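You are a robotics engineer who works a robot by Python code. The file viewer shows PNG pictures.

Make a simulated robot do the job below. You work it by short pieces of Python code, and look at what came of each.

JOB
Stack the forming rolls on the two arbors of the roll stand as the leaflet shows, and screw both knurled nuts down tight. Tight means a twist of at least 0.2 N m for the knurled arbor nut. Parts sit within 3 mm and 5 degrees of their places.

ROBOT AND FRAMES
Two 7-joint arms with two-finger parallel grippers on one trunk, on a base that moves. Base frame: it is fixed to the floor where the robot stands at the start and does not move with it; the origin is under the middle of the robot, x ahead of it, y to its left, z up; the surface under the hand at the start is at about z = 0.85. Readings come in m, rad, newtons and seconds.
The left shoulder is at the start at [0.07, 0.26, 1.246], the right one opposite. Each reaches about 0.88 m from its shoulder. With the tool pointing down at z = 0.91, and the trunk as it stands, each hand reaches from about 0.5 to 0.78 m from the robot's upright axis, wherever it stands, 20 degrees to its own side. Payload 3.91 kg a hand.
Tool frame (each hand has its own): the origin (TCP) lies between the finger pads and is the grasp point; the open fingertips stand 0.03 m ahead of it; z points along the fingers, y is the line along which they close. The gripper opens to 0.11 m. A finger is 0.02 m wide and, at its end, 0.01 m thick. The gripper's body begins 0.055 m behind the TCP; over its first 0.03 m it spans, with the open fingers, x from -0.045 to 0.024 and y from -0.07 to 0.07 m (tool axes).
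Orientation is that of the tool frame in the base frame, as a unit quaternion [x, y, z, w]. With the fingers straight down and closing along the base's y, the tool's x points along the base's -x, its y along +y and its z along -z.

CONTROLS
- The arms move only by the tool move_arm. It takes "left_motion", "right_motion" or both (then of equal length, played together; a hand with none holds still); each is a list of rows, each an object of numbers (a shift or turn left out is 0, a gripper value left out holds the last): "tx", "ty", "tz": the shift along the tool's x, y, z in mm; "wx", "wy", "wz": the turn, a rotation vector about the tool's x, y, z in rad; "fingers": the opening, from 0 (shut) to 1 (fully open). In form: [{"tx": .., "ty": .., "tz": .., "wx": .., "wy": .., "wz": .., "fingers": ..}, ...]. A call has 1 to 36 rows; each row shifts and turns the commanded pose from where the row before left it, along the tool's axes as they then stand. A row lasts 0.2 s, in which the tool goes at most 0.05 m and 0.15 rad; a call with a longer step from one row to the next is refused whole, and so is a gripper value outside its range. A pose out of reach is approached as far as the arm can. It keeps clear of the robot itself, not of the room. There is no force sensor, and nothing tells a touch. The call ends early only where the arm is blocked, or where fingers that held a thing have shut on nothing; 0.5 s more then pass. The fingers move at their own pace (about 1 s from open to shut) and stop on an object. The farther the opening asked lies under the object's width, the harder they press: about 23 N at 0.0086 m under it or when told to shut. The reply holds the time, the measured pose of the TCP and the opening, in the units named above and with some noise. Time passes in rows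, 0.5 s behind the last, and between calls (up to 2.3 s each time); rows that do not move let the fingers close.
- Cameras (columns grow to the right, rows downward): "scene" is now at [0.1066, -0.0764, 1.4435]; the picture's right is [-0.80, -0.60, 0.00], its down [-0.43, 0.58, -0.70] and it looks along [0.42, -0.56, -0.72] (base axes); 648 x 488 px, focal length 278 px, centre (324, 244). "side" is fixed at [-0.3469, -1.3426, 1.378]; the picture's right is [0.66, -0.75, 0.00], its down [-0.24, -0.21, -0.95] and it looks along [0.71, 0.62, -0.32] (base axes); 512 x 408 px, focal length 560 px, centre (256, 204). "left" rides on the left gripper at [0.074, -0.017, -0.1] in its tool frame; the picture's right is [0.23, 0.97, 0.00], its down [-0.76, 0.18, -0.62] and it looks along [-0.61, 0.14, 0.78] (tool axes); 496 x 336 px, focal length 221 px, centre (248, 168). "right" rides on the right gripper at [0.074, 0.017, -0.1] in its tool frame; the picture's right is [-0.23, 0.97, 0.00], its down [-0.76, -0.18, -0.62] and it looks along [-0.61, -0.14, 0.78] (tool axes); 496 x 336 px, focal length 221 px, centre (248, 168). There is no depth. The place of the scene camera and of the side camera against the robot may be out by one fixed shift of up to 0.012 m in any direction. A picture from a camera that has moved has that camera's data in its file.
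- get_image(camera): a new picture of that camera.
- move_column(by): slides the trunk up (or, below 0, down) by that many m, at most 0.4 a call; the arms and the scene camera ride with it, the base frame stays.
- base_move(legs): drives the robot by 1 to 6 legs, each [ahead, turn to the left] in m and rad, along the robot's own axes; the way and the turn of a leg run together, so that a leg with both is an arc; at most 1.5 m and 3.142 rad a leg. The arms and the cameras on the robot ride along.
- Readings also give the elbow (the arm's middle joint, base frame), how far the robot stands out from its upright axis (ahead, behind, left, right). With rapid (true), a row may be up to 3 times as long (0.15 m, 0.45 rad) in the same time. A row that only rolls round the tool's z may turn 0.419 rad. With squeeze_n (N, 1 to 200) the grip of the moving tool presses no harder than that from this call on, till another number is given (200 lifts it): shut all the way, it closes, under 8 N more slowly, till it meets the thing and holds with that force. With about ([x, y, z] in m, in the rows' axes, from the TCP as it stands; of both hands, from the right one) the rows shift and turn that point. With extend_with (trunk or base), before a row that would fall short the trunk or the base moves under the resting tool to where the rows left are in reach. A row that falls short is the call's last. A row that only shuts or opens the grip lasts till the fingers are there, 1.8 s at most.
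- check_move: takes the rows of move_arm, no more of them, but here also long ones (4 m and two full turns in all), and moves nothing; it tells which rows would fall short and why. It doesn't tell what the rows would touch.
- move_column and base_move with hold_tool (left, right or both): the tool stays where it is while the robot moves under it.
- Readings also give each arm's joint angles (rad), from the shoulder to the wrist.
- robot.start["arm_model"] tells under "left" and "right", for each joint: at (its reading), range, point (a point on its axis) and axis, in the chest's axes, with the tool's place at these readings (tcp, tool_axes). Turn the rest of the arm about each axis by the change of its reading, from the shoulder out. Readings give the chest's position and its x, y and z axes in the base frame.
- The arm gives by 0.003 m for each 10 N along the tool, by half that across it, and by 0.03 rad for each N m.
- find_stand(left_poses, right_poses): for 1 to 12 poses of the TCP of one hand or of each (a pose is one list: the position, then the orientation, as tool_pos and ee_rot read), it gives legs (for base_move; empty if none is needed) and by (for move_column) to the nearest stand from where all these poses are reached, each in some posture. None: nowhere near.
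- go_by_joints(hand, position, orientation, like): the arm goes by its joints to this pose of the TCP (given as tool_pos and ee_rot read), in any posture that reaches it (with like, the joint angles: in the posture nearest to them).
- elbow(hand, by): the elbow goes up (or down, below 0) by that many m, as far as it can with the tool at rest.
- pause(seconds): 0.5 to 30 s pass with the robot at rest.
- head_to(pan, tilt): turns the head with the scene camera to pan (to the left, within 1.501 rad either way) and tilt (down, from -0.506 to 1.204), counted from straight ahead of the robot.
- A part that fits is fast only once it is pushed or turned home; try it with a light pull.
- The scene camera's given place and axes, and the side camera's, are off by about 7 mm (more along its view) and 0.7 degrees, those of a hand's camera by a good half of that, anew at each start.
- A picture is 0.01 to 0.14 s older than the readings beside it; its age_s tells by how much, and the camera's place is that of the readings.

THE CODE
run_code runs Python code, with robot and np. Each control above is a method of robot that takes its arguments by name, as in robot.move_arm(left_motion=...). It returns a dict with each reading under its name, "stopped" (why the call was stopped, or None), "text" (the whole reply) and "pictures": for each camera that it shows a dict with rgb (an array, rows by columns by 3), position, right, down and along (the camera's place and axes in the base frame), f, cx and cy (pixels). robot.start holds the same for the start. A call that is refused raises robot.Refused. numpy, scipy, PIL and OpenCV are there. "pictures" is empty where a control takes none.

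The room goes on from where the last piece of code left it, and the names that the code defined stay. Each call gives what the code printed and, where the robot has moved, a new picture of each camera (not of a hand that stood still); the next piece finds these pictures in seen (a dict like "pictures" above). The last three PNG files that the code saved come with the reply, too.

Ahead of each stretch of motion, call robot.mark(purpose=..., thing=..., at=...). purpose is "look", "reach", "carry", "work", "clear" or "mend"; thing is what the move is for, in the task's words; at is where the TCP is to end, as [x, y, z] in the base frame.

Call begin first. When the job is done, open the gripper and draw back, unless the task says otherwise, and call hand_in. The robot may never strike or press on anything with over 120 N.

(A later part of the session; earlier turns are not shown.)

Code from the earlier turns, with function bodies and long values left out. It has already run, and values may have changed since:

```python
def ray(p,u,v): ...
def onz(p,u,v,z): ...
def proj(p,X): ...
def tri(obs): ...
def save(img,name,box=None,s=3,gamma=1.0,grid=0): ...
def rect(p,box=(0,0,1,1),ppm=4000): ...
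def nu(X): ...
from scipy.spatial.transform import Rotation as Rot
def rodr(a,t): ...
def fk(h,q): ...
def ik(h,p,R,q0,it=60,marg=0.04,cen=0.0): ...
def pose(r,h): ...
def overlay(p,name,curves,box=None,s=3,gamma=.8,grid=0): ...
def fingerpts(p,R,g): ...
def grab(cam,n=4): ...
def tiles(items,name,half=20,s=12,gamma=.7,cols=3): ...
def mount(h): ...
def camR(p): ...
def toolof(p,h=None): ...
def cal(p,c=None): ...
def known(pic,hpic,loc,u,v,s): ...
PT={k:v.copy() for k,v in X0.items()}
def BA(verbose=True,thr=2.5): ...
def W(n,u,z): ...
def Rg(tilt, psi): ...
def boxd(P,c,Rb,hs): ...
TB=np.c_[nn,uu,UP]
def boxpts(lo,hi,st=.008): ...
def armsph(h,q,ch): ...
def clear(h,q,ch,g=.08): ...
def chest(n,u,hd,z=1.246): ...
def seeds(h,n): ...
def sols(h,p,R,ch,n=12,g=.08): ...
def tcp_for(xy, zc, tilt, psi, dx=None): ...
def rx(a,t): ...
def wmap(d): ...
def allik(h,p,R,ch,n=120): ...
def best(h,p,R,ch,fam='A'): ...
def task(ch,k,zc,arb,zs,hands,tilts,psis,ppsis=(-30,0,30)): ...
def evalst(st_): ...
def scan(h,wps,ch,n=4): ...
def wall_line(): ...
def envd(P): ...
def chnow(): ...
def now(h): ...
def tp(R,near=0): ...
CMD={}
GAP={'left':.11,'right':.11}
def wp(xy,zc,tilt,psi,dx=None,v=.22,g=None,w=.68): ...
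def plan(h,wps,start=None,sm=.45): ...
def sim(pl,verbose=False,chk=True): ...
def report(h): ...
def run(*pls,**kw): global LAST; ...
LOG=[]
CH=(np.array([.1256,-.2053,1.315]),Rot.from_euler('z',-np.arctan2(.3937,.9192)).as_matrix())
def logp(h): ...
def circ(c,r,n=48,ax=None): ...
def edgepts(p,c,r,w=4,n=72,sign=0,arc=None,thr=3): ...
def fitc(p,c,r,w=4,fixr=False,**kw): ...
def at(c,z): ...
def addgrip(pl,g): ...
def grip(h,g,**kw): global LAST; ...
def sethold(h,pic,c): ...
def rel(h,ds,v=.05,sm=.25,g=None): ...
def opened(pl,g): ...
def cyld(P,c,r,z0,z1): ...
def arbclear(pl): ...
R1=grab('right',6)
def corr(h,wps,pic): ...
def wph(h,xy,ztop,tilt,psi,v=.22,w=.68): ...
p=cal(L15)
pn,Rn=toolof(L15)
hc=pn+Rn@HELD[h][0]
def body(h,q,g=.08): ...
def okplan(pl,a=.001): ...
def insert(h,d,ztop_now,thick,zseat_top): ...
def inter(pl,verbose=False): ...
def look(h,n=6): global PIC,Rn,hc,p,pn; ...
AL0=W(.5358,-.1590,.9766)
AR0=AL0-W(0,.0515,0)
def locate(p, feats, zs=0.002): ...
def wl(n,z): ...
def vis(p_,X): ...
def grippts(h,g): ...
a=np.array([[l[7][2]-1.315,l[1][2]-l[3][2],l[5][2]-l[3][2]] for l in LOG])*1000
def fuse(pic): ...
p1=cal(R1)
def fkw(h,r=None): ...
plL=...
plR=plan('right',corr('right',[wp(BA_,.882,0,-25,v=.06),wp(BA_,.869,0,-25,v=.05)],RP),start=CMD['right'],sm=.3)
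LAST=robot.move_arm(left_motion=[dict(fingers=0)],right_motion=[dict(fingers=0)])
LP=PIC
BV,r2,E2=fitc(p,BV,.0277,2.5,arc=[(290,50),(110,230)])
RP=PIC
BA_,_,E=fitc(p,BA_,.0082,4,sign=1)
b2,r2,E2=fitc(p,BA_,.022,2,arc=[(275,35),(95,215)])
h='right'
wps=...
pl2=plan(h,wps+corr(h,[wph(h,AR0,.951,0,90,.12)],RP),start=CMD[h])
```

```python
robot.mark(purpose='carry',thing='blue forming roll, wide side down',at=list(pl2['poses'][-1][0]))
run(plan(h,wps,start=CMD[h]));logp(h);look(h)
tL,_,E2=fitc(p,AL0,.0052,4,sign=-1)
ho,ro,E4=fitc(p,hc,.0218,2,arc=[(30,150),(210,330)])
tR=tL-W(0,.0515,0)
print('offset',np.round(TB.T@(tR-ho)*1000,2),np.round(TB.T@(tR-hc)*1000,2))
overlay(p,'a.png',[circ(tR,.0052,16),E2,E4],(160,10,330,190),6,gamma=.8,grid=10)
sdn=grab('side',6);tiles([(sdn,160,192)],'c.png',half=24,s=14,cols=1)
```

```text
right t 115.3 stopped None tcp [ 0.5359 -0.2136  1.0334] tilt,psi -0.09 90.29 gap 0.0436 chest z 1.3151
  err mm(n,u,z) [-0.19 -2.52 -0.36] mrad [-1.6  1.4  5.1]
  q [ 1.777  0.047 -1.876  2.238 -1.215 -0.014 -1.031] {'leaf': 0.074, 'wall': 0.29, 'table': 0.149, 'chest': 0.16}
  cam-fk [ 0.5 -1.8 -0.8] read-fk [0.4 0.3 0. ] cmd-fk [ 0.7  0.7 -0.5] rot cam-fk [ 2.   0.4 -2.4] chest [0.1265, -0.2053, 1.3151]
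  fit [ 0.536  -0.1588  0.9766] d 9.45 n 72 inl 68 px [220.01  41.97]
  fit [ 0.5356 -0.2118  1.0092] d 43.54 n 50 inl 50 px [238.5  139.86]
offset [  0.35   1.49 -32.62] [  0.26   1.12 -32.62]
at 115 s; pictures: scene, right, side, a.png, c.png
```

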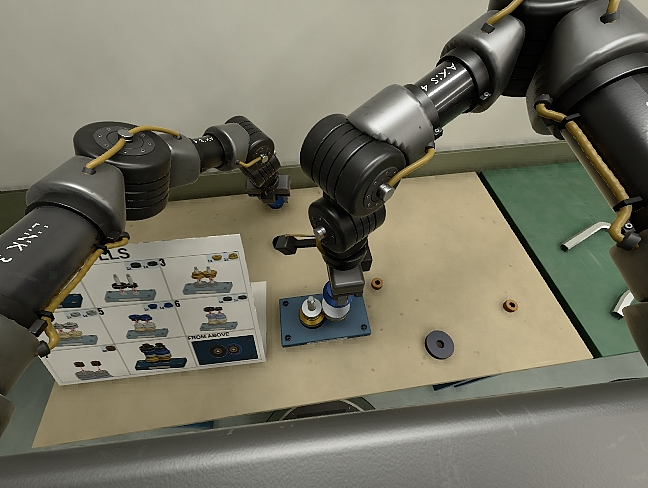

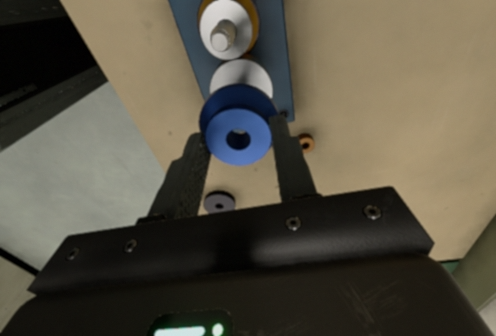

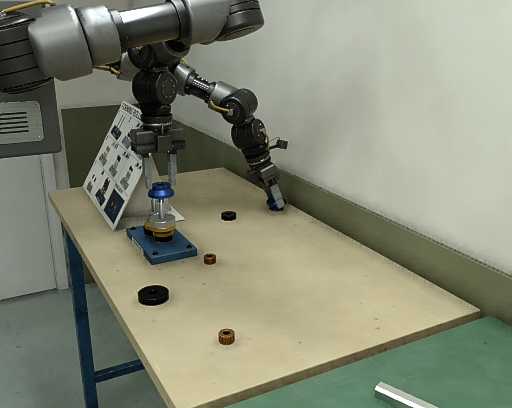

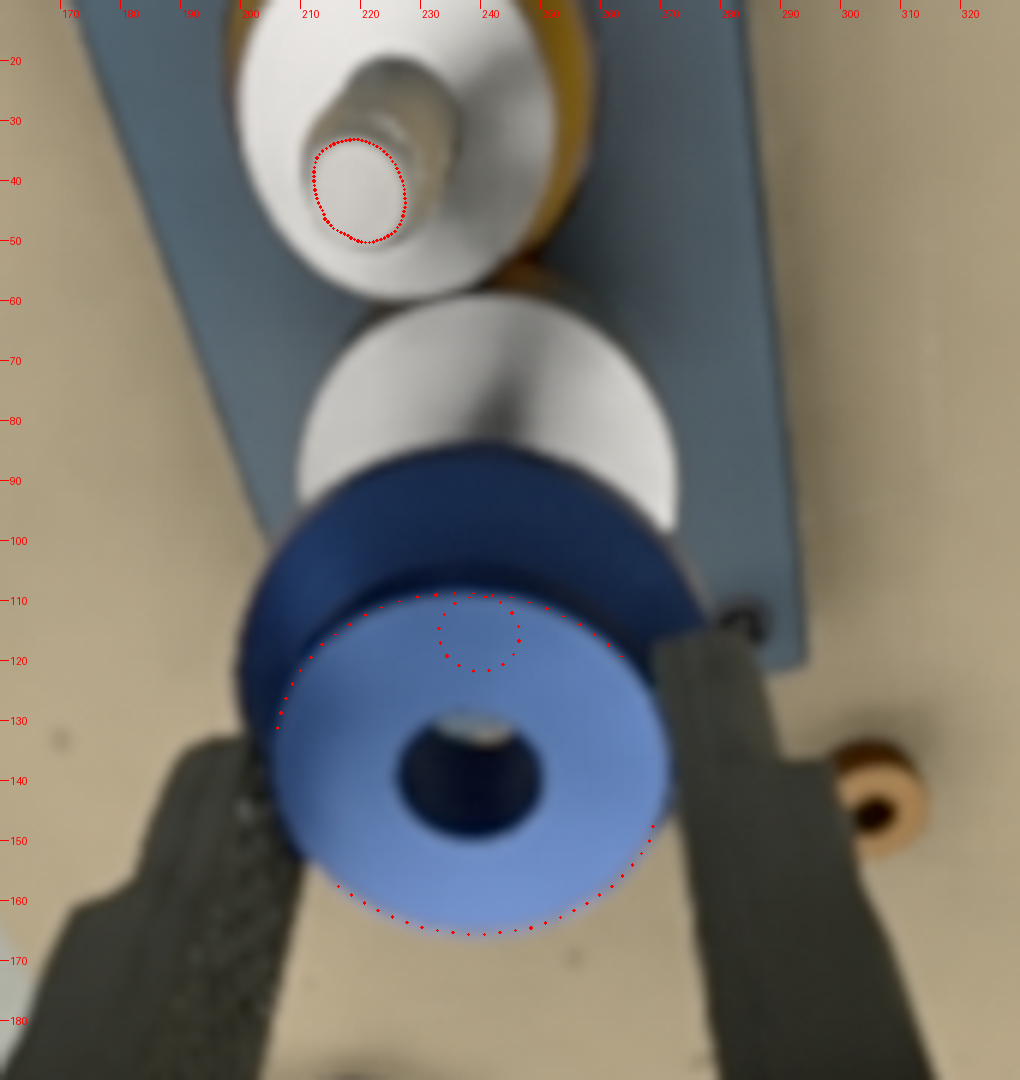

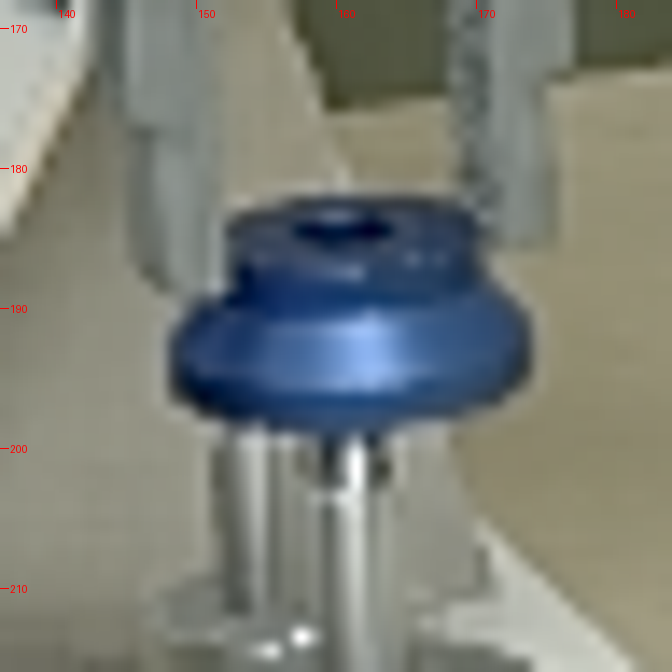

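```python
g1,_,E=fitc(p,at(AR0,.927),.0293,3,sign=-1,arc=[(10,75),(105,175)])
print(np.round(TB.T@(g1-hc)*1000,2))
d=(2*tR+g1)/3-(hc+ho)/2
assert np.linalg.norm((g1-tR)[:2])<.0015
insert(h,d,hc[2],.024,.9508)
overlay(p,'a.png',[circ(hc,.0218)],(140,20,340,220),5,gamma=.7,grid=10)
save(grab('side',4),'c.png',(110,160,210,270),9,gamma=.7,grid=10)
```

```text
fit [ 0.5357 -0.2108  0.927 ] d 59.09 n 28 inl 28 px [241.22  92.94]
[  0.01   0.7  -82.22]
right t 117.3 stopped None tcp [ 0.5356 -0.2117  0.9788] tilt,psi -0.04 90.26 gap 0.0436 chest z 1.3149
  err mm(n,u,z) [-0.75 -1.79  3.39] mrad [-0.7  0.8  4.5]
  q [ 1.655  0.028 -1.97   2.161 -1.192 -0.145 -1.096] {'leaf': 0.06, 'wall': 0.285, 'table': 0.094, 'chest': 0.161}
  cam-fk [-1.3 -0.4  0.3] read-fk [-2.4  1.1 -0.5] cmd-fk [-0.5  1.4 -3.1] rot cam-fk [1.  0.9 0.3] chest [0.126, -0.2048, 1.3149]
top [ 0.5358 -0.2103  0.9536]
at 117 s; pictures: scene, right, side, a.png, c.png
```

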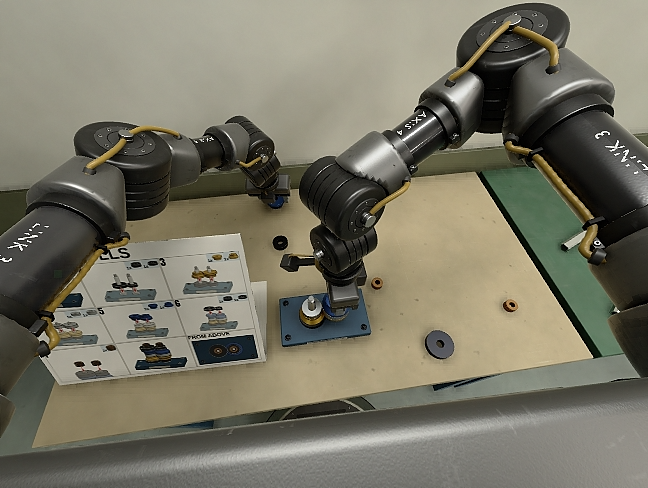

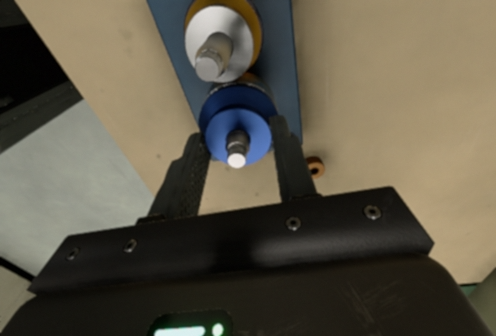

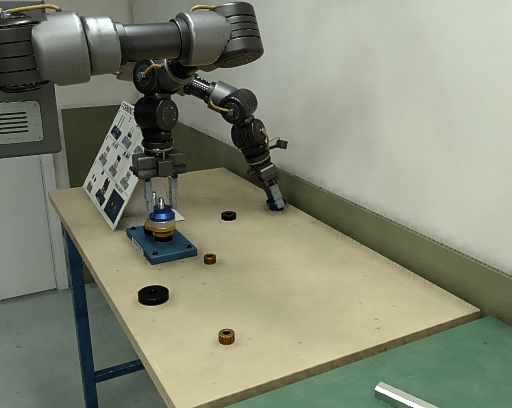

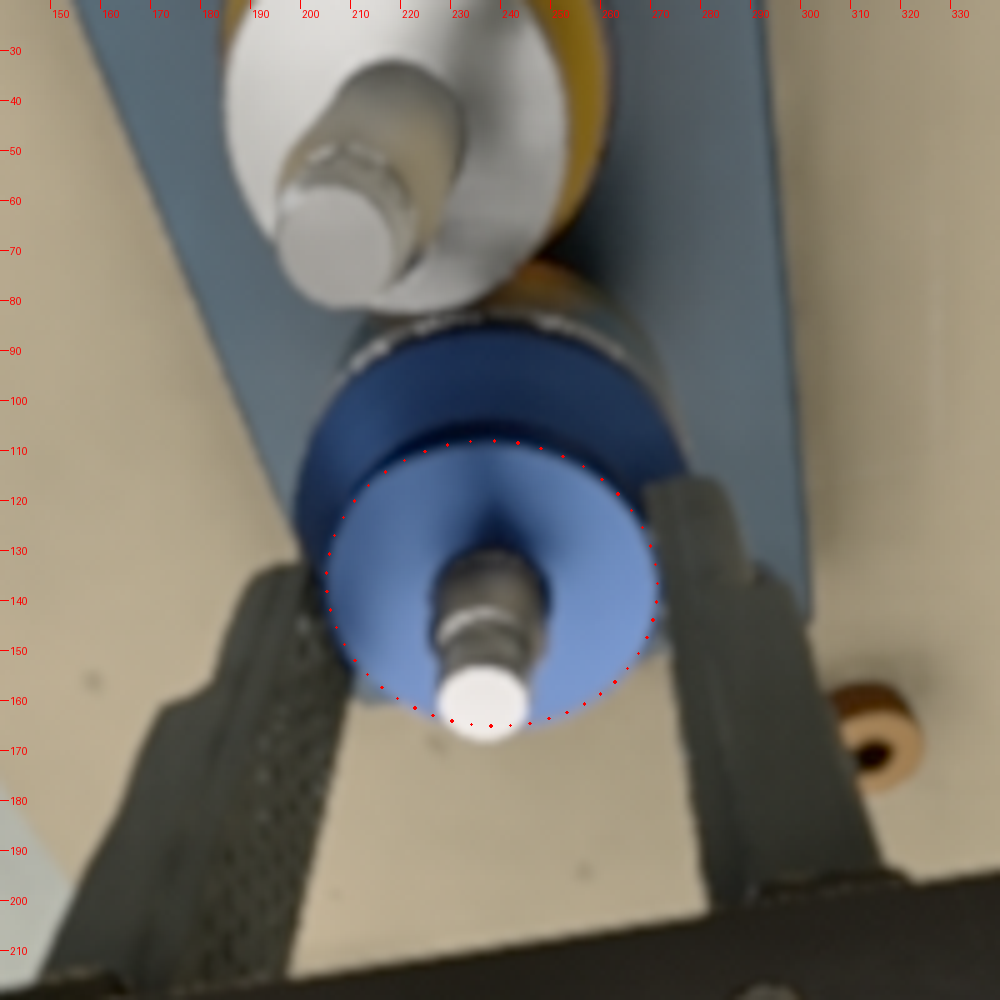

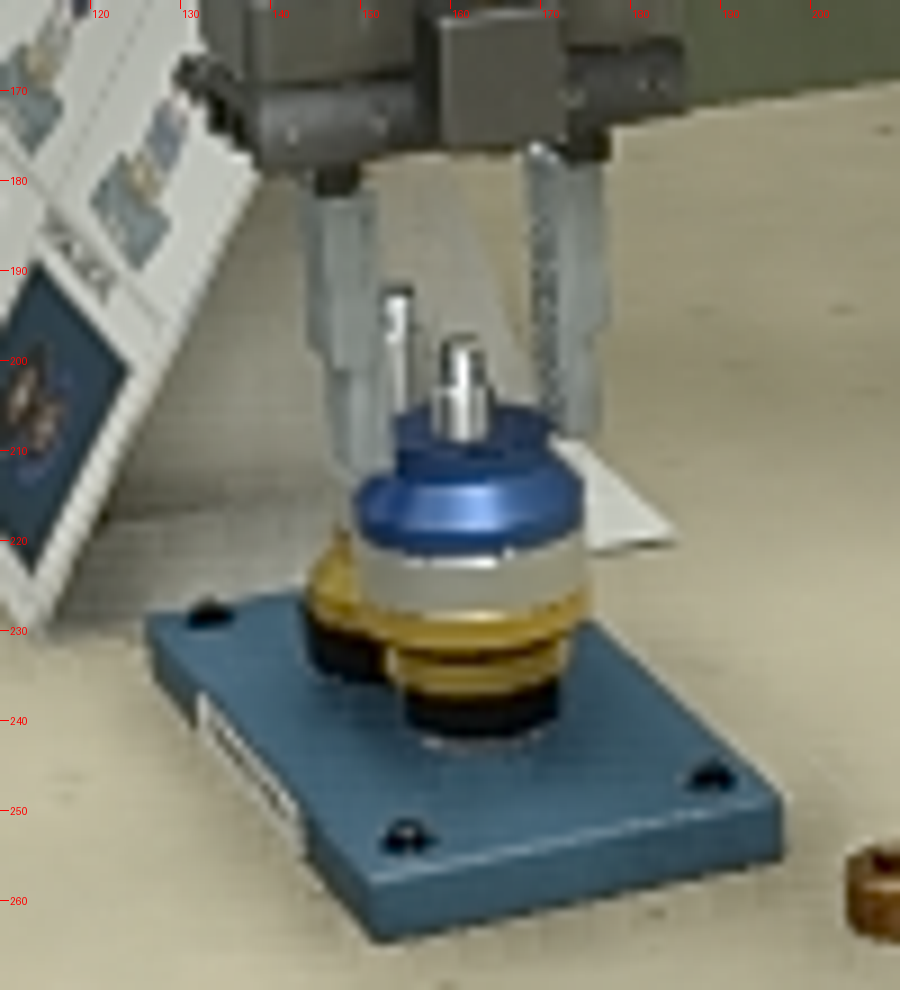

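```python
robot.mark(purpose='clear',thing='blue forming roll, wide side down',at=list(CMD['right'][0]+[0,0,.08]))
grip('right',.057)
LAST=robot.move_column(by=.08);print(LAST['text'])
for h in CMD: CMD[h]=(CMD[h][0]+[0,0,.08],CMD[h][1])
_z0=1.395
CH=(at(CH[0],_z0),CH[1])
def fkw(h,r=None):
    r=r or LAST;p_,R,_,_=fk(h,np.array(r[h+'_joint angles']));return CH[0]+[0,0,.3*(r['chest position'][2]-_z0)]+CH[1]@p_,CH[1]@R
for h in CMD: report(h);logp(h)
BL1=PT['blkL1'].copy()
plR=plan('right',[wp(W(.49,-.34,0),.98,0,75,g=.08),wp(W(.443,-.425,0),.915,0,62,v=.18),wp(BL1,.886,0,60,v=.1)],start=CMD['right'])
print(okplan(plR))
h='left';look(h);LP=PIC;BV,r2,E2=fitc(p,hc,.0277,2.5,arc=[(290,50),(110,230)]);print(TB.T@(BV-hc))
wps=corr(h,[wph(h,W(.85,-.125,0),.995,22,-12,.16),wph(h,W(.70,-.205,0),1.03,22,-26,.18),wph(h,W(.59,-.195,0),1.03,22,-42,.18),wph(h,AL0,1.022,22,-52,.12),wph(h,AL0,1.009,22,-52,.06)],LP)
pl2=plan(h,wps+corr(h,[wph(h,AL0,.953,22,-52,.12)],LP),start=CMD[h]);pl2['gap']=.057
sim(pl2,True,False);arbclear(pl2)
```

```text
right t 118.1 stopped None tcp [ 0.5351 -0.2122  0.9756] tilt,psi -0.02 90.25 gap 0.057 chest z 1.3154
  err mm(n,u,z) [-1.19 -2.23  0.18] mrad [-0.4  1.5  4.4]
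  q [ 1.646  0.028 -1.976  2.157 -1.19  -0.154 -1.101] {'leaf': 0.061, 'wall': 0.285, 'table': 0.09, 'chest': 0.161}
time_s: 119.6
left_tool_pos: [0.8078, -0.405, 0.9747]
left_ee_rot: [0.951, -0.246, 0.183, 0.047]
left_finger_gap: 0.0568
left_joint angles: [1.395, -0.005, -2.009, 0.787, -0.857, -0.098, -0.791]
left_elbow: [0.6188, -0.1686, 1.317]
right_tool_pos: [0.425, -0.388, 1.0564]
right_ee_rot: [0.823, 0.569, 0.0, 0.0]
right_finger_gap: 0.057
right_joint angles: [1.653, 0.023, -1.981, 2.159, -1.182, -0.15, -1.098]
right_elbow: [0.4429, -0.6037, 1.4145]
trunk travel left (down, up): [-0.905, 0.035]
robot x, y, heading: [0.1242, -0.2024, -0.412]
stands out: [0.759, 0.284, 0.326, 0.328]
chest position: [0.1259, -0.2046, 1.3961]
chest axes: [[0.9192, -0.3937, -0.001], [0.3937, 0.9192, -0.0002], [0.001, -0.0003, 1.0]]
head pan, tilt: [-0.099, 0.979]
left t 119.6 stopped None tcp [ 0.9006 -0.0888  0.974 ] tilt,psi 21.97 -7.74 gap 0.0568 chest z 1.3961
  err mm(n,u,z) [ 0.38  1.74 -0.91] mrad [-3.5  1.   3. ]
  q [ 1.395 -0.005 -2.009  0.787 -0.857 -0.098 -0.791] {'leaf': 0.142, 'wall': 0.021, 'table': 0.08, 'chest': 0.202}
  cam-fk [ 1.1 -0.1 -0.7] read-fk [-0.2 -0.2 -0. ] cmd-fk [ 0.7 -1.9  0.2] rot cam-fk [-1.3  1.7  2.2] chest [0.1259, -0.2046, 1.3961]
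right t 119.6 stopped None tcp [ 0.5361 -0.212   1.0562] tilt,psi 0.11 90.28 gap 0.057 chest z 1.3961
  err mm(n,u,z) [-0.22 -2.04  0.81] mrad [2.  2.  4.9]
  q [ 1.653  0.023 -1.981  2.159 -1.182 -0.15  -1.098] {'leaf': 0.085, 'wall': 0.285, 'table': 0.171, 'chest': 0.16}
  cam-fk [ 0.7 -1.   0.4] read-fk [0.4 0.9 0.6] cmd-fk [ 0.9  1.  -0.4] rot cam-fk [ 3.3 -0.9 -2.1] chest [0.1259, -0.2046, 1.3961]
sim 11 rows {'leaf': 0.089, 'wall': 0.285, 'table': 0.031, 'chest': 0.118, 'err': -0.0} [ 1.24  0.68 -2.26  2.29 -0.98 -0.76 -1.19]
every row is in reach
arbor clearance [ 44  47  70 104 124 127 135 140 141 140]
other arm 0.173 leaf/wall 0.089
True
  fit [ 0.9098 -0.0903  0.9547] d 55.61 n 50 inl 44 px [254.06 133.24]
[ 0.0002349  -0.00020401  0.        ]
[ 0.8946 -0.0938  0.9787] [ 1.4  -0.   -2.    0.82 -0.87 -0.12 -0.78] {'leaf': 0.146, 'wall': 0.025, 'table': 0.084, 'chest': 0.203, 'err': -0.0}
[ 0.8794 -0.1025  0.989 ] [ 1.43  0.02 -1.98  0.94 -0.9  -0.17 -0.73] {'leaf': 0.153, 'wall': 0.04, 'table': 0.094, 'chest': 0.207, 'err': -0.0}
[ 0.8561 -0.1158  1.004 ] [ 1.46  0.05 -1.96  1.09 -0.94 -0.23 -0.66] {'leaf': 0.141, 'wall': 0.064, 'table': 0.109, 'chest': 0.211, 'err': -0.0}
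[ 0.8295 -0.1304  1.0162] [ 1.48  0.06 -1.93  1.23 -0.98 -0.28 -0.6 ] {'leaf': 0.126, 'wall': 0.09, 'table': 0.121, 'chest': 0.213, 'err': -0.0}
[ 0.8    -0.146   1.0248] [ 1.5   0.06 -1.92  1.35 -1.02 -0.33 -0.54] {'leaf': 0.113, 'wall': 0.118, 'table': 0.13, 'chest': 0.214, 'err': -0.0}
[ 0.7693 -0.162   1.032 ] [ 1.51  0.05 -1.91  1.47 -1.06 -0.37 -0.48] {'leaf': 0.103, 'wall': 0.148, 'table': 0.137, 'chest': 0.213, 'err': -0.0}
[ 0.7385 -0.178   1.0392] [ 1.52  0.03 -1.89  1.56 -1.1  -0.4  -0.41] {'leaf': 0.096, 'wall': 0.178, 'table': 0.144, 'chest': 0.211, 'err': -0.0}
[ 0.7074 -0.192   1.0457] [ 1.53  0.01 -1.88  1.65 -1.13 -0.43 -0.35] {'leaf': 0.087, 'wall': 0.208, 'table': 0.151, 'chest': 0.21, 'err': -0.0}
[ 0.6745 -0.1982  1.0494] [ 1.54 -0.01 -1.88  1.76 -1.16 -0.46 -0.31] {'leaf': 0.075, 'wall': 0.24, 'table': 0.155, 'chest': 0.209, 'err': -0.0}
[ 0.6398 -0.1966  1.0502] [ 1.54 -0.01 -1.89  1.88 -1.18 -0.5  -0.28] {'leaf': 0.062, 'wall': 0.268, 'table': 0.155, 'chest': 0.203, 'err': -0.0}
[ 0.6059 -0.1919  1.05  ] [ 1.53 -0.02 -1.9   1.99 -1.19 -0.54 -0.25] {'leaf': 0.055, 'wall': 0.269, 'table': 0.155, 'chest': 0.173, 'err': -0.0}
[ 0.578  -0.1836  1.0487] [ 1.53 -0.02 -1.91  2.09 -1.21 -0.58 -0.23] {'leaf': 0.053, 'wall': 0.269, 'table': 0.154, 'chest': 0.148, 'err': -0.0}
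[ 0.5565 -0.1715  1.0462] [ 1.52 -0.01 -1.93  2.17 -1.21 -0.62 -0.23] {'leaf': 0.047, 'wall': 0.269, 'table': 0.151, 'chest': 0.13, 'err': -0.0}
[ 0.5402 -0.16    1.042 ] [ 1.5   0.   -1.95  2.24 -1.21 -0.66 -0.24] {'leaf': 0.043, 'wall': 0.269, 'table': 0.147, 'chest': 0.117, 'err': -0.0}
[ 0.5315 -0.1539  1.0329] [ 1.48  0.01 -1.97  2.25 -1.21 -0.7  -0.27] {'leaf': 0.04, 'wall': 0.27, 'table': 0.138, 'chest': 0.111, 'err': -0.0}
[ 0.5301 -0.1529  1.0158] [ 1.43  0.03 -1.99  2.22 -1.18 -0.73 -0.33] {'leaf': 0.034, 'wall': 0.272, 'table': 0.121, 'chest': 0.114, 'err': -0.0}
[ 0.5301 -0.1529  0.9941] [ 1.37  0.04 -2.01  2.17 -1.14 -0.77 -0.42] {'leaf': 0.029, 'wall': 0.276, 'table': 0.099, 'chest': 0.121, 'err': -0.0}
[ 0.5301 -0.1529  0.9788] [ 1.33  0.06 -2.02  2.13 -1.1  -0.8  -0.49] {'leaf': 0.026, 'wall': 0.279, 'table': 0.084, 'chest': 0.128, 'err': -0.0}
[ 0.5301 -0.1529  0.9732] [ 1.32  0.06 -2.03  2.12 -1.09 -0.81 -0.51] {'leaf': 0.025, 'wall': 0.281, 'table': 0.078, 'chest': 0.131, 'err': -0.0}
sim 19 rows {'leaf': 0.025, 'wall': 0.025, 'table': 0.078, 'chest': 0.111, 'err': -0.0} [ 1.32  0.06 -2.03  2.12 -1.09 -0.81 -0.51]
arbor clearance [272 254 232 207 183 162 146 122  89  58  41  38  38  32  22  20  20  20]
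at 120 s; pictures: scene, right, left, side
```

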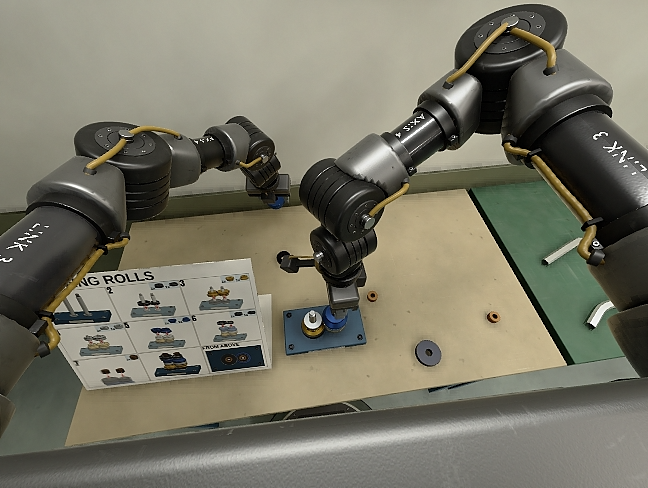

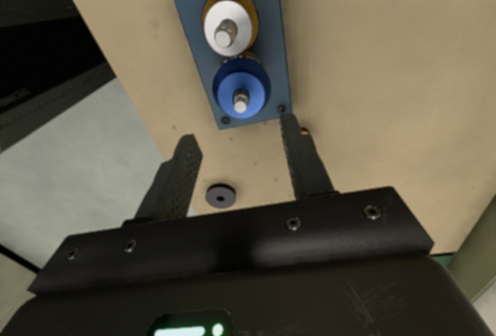

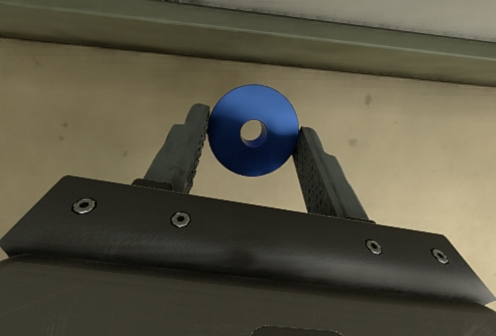

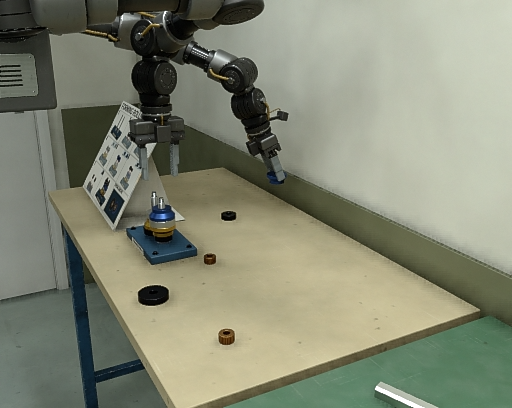

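```python
robot.mark(purpose='reach',thing='large black forming roll',at=list(tcp_for(BL1,.853,0,60)[0]))
run(plR);logp('right')
h='left'
if okplan(pl2):
    robot.mark(purpose='carry',thing='blue forming roll, wide side up',at=list(pl2['poses'][-1][0]))
    run(plan(h,wps,start=CMD[h]));logp(h);look(h)
    tR,_,E2=fitc(p,AR0,.0052,4,sign=-1)
    ho,ro,E4=fitc(p,hc,.0277,2,arc=[(248,8),(68,188)])
    tL=tR+W(0,.0515,0)
    print('offset',np.round(TB.T@(tL-ho)*1000,2),np.round(TB.T@(tL-hc)*1000,2))
    overlay(p,'a.png',[circ(tL,.0052,16),E2,E4],(180,40,350,190),6,gamma=.8,grid=10)
```

```text
right t 122.3 stopped None tcp [ 0.439  -0.4321  0.9164] tilt,psi -0.18 60.35 gap 0.0789 chest z 1.3956
  err mm(n,u,z) [ 0.22 -2.13  0.41] mrad [-3.5  0.2  6. ]
  q [ 1.204  0.7   -2.183  2.288 -1.047 -0.754 -1.192] {'leaf': 0.295, 'wall': 0.393, 'table': 0.031, 'chest': 0.149}
  cam-fk [-1.1 -1.6  0.3] read-fk [-1.1 -1.6 -0.3] cmd-fk [-1.3  0.5 -0.1] rot cam-fk [-0.8  1.5 -0.3] chest [0.1265, -0.2064, 1.3956]
sim 19 rows {'leaf': 0.025, 'wall': 0.025, 'table': 0.078, 'chest': 0.109, 'err': -0.0} [ 1.32  0.07 -2.03  2.13 -1.09 -0.81 -0.51]
every row is in reach
arbor clearance [272 254 232 207 183 162 146 122  89  58  41  38  38  32  22  20  20  20]
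other arm 0.132 leaf/wall 0.025
left t 126.1 stopped None tcp [ 0.5294 -0.1499  1.0287] tilt,psi 22.08 -51.83 gap 0.0568 chest z 1.3954
  err mm(n,u,z) [-0.73  2.99 -0.54] mrad [-0.6 -1.5  3.3]
  q [ 1.47   0.017 -1.984  2.258 -1.199 -0.712 -0.274] {'leaf': 0.037, 'wall': 0.269, 'table': 0.134, 'chest': 0.109}
  cam-fk [-0.2  1.3  0.3] read-fk [ 0.1  0.4 -0.4] cmd-fk [ 0.5 -1.7  0.8] rot cam-fk [-0.3 -1.  -0.9] chest [0.1265, -0.2061, 1.3954]
  fit [ 0.5357 -0.2096  0.9766] d 10.34 n 72 inl 70 px [304.05  81.22]
  fit [ 0.5358 -0.1586  1.0085] d 55.25 n 48 inl 44 px [253.76 133.73]
offset [ -0.02   0.49 -31.94] [ -0.1    0.5  -31.94]
at 126 s; pictures: scene, right, left, side, a.png
```

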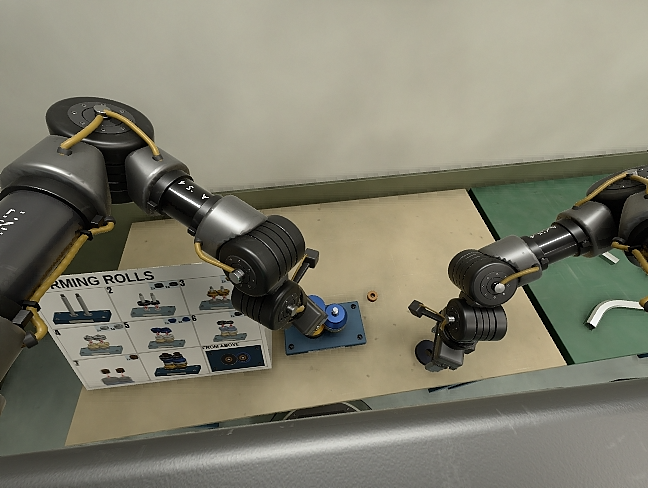

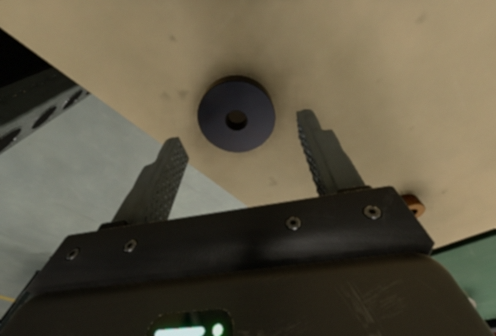

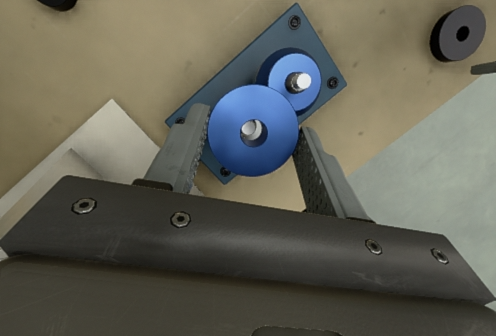

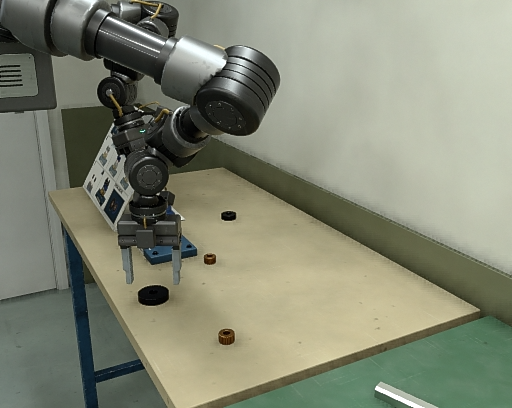

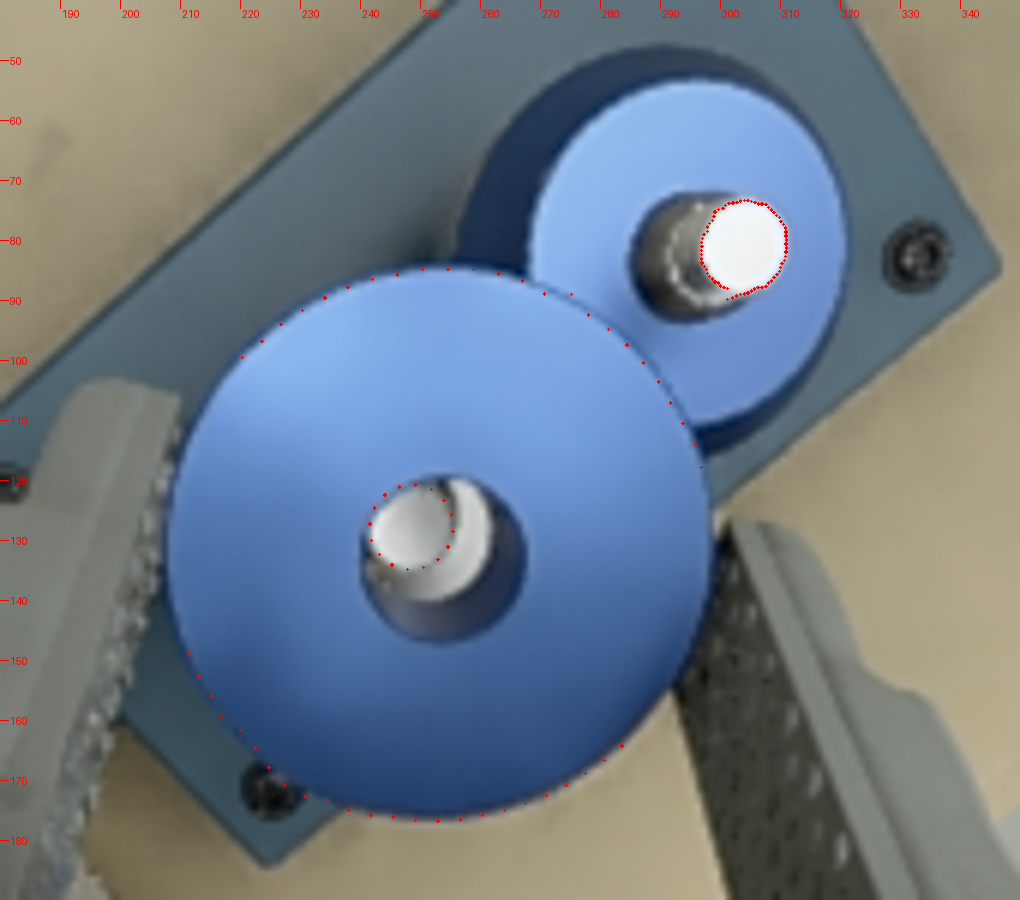

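```python
insert(h,W(0,.0005,0),hc[2],.024,.9525)
overlay(p,'a.png',[circ(hc,.0277)],(160,10,380,220),5,gamma=.7,grid=10)
look('right');RP=PIC;BL1,r2,E2=fitc(p,BL1,.0295,5,sign=1,arc=[(140,340)]);b2,_,E=fitc(p,BL1,.0083,3,sign=1)
overlay(p,'b.png',[E,E2,circ(at(BL1,.85),.0295)],(150,50,330,180),6,gamma=.6,grid=10)
```

```text
left t 128.2 stopped None tcp [ 0.5285 -0.1496  0.9737] tilt,psi 22.08 -52.19 gap 0.0568 chest z 1.3955
  err mm(n,u,z) [-1.66  2.78  0.53] mrad [-1.9  0.2 -3.9]
  q [ 1.319  0.073 -2.025  2.133 -1.091 -0.808 -0.517] {'leaf': 0.023, 'wall': 0.28, 'table': 0.079, 'chest': 0.13}
  cam-fk [-0.8  0.8  0.1] read-fk [ 0.3 -0.9 -0.4] cmd-fk [ 0.9 -2.  -0.5] rot cam-fk [-2.1  1.3  2. ] chest [0.1263, -0.2059, 1.3955]
top [ 0.5353 -0.1584  0.9537]
  fit [ 0.4381 -0.4293  0.8631] d 59.30 n 41 inl 41 px [236.7  120.37]
  fit [ 0.438  -0.4293  0.8631] d 16.93 n 72 inl 72 px [236.55 120.48]
at 128 s; pictures: scene, left, side, a.png, b.png
```

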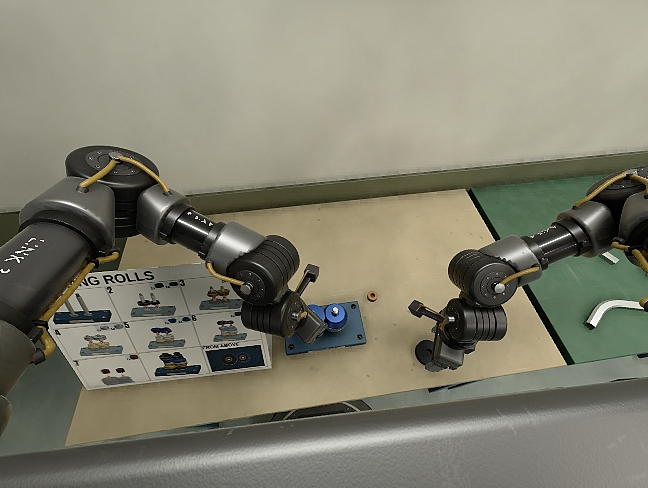

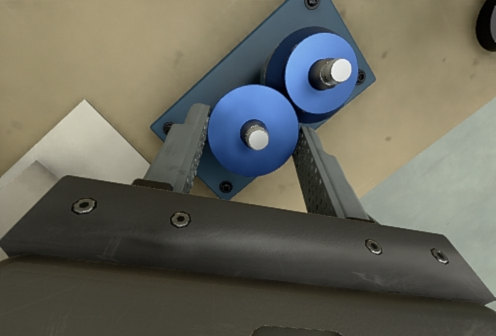

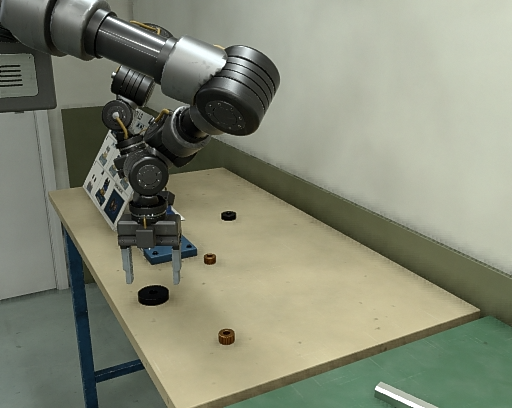

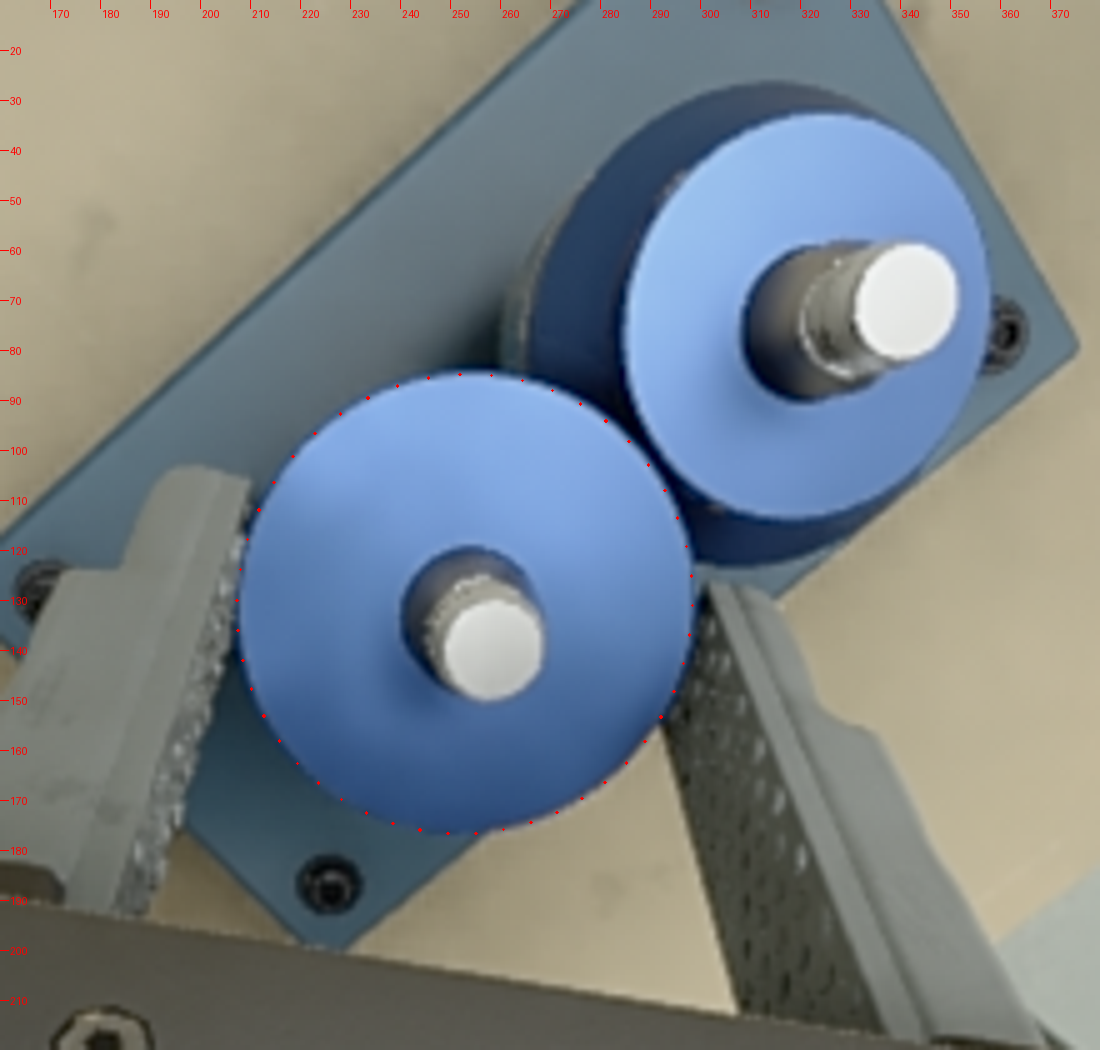

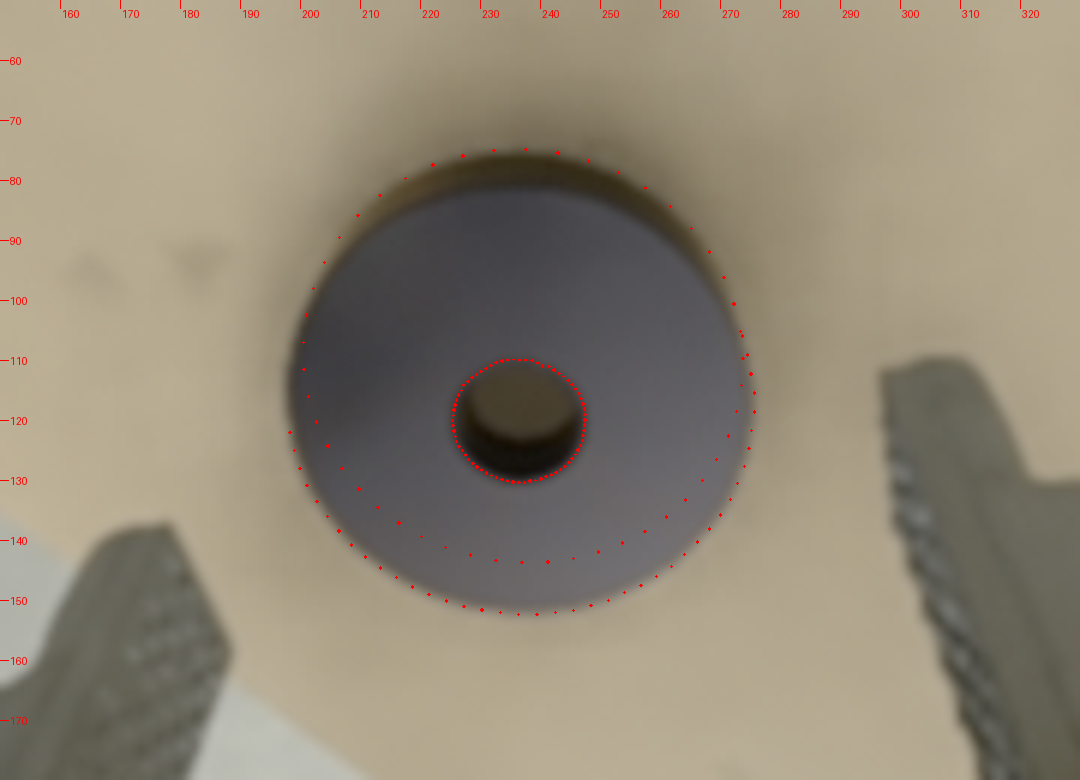

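```python
h='left';GAP[h]=.069
pl=opened(rel(h,[[0,0,.055]],.16,.3),.069)
assert arbclear(pl)>.003
robot.mark(purpose='clear',thing='blue forming roll, wide side up',at=list(pl['poses'][-1][0]))
run(pl)
BS1=PT['blkS1']+W(.001,.001,0)
pl=plan(h,[wp(W(.585,-.19,0),1.005,14,-52),wp(W(.70,-.175,0),.98,3,-56,g=.06),wp(W(.752,-.103,0),.92,0,-60,v=.18),wp(BS1,.886,0,-60,v=.1)],start=CMD[h])
if okplan(pl,.008):
    robot.mark(purpose='reach',thing='small black forming roll',at=list(tcp_for(BS1,.853,0,-60)[0]))
    run(pl);logp(h);look(h);LP=PIC
    BS1,r2,E2=fitc(p,BS1,.0205,6,sign=1,arc=[(20,220)]);b2,_,E=fitc(p,BS1,.0083,2.5)
    overlay(p,'a.png',[E,E2,circ(at(BS1,.85),.0205)],(170,40,350,180),6,gamma=.6,grid=10)
```

```text
arbor clearance [21 21 22 30]
left t 129.8 stopped None tcp [ 0.53   -0.1501  1.0274] tilt,psi 22.1 -52.1 gap 0.0689 chest z 1.3953
  err mm(n,u,z) [-0.09  2.34 -0.78] mrad [-2.  -0.3 -2.2]
  q [ 1.456  0.03  -1.97   2.257 -1.208 -0.714 -0.297] {'leaf': 0.036, 'wall': 0.269, 'table': 0.133, 'chest': 0.11}
sim 12 rows {'leaf': 0.038, 'wall': 0.135, 'table': 0.031, 'chest': 0.119, 'err': -0.0} [ 1.37 -0.01 -2.12  1.04 -1.    0.09 -1.44]
every row is in reach
arbor clearance [ 25  23  34  66  98 121 131 141 151 156 158]
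other arm 0.141 leaf/wall 0.038
left t 132.6 stopped None tcp [ 0.7563 -0.0935  0.916 ] tilt,psi -0.2 -60.07 gap 0.0597 chest z 1.3961
  err mm(n,u,z) [-1.57  2.53 -0.03] mrad [ 2.6  2.5 -1.3]
  q [ 1.374 -0.01  -2.122  1.04  -1.     0.091 -1.447] {'leaf': 0.087, 'wall': 0.134, 'table': 0.031, 'chest': 0.2}
  cam-fk [-1.6 -0.2  0.3] read-fk [-1.5  0.2  0.2] cmd-fk [ 0.  -2.8  0.3] rot cam-fk [ 0.8  1.  -1.4] chest [0.1263, -0.2061, 1.3961]
  fit [ 0.7583 -0.0946  0.863 ] d 41.08 n 41 inl 41 px [252.32 111.6 ]
  fit [ 0.7578 -0.095   0.863 ] d 16.48 n 71 inl 61 px [253.21 111.73]
at 133 s; pictures: scene, left, side, a.png
```

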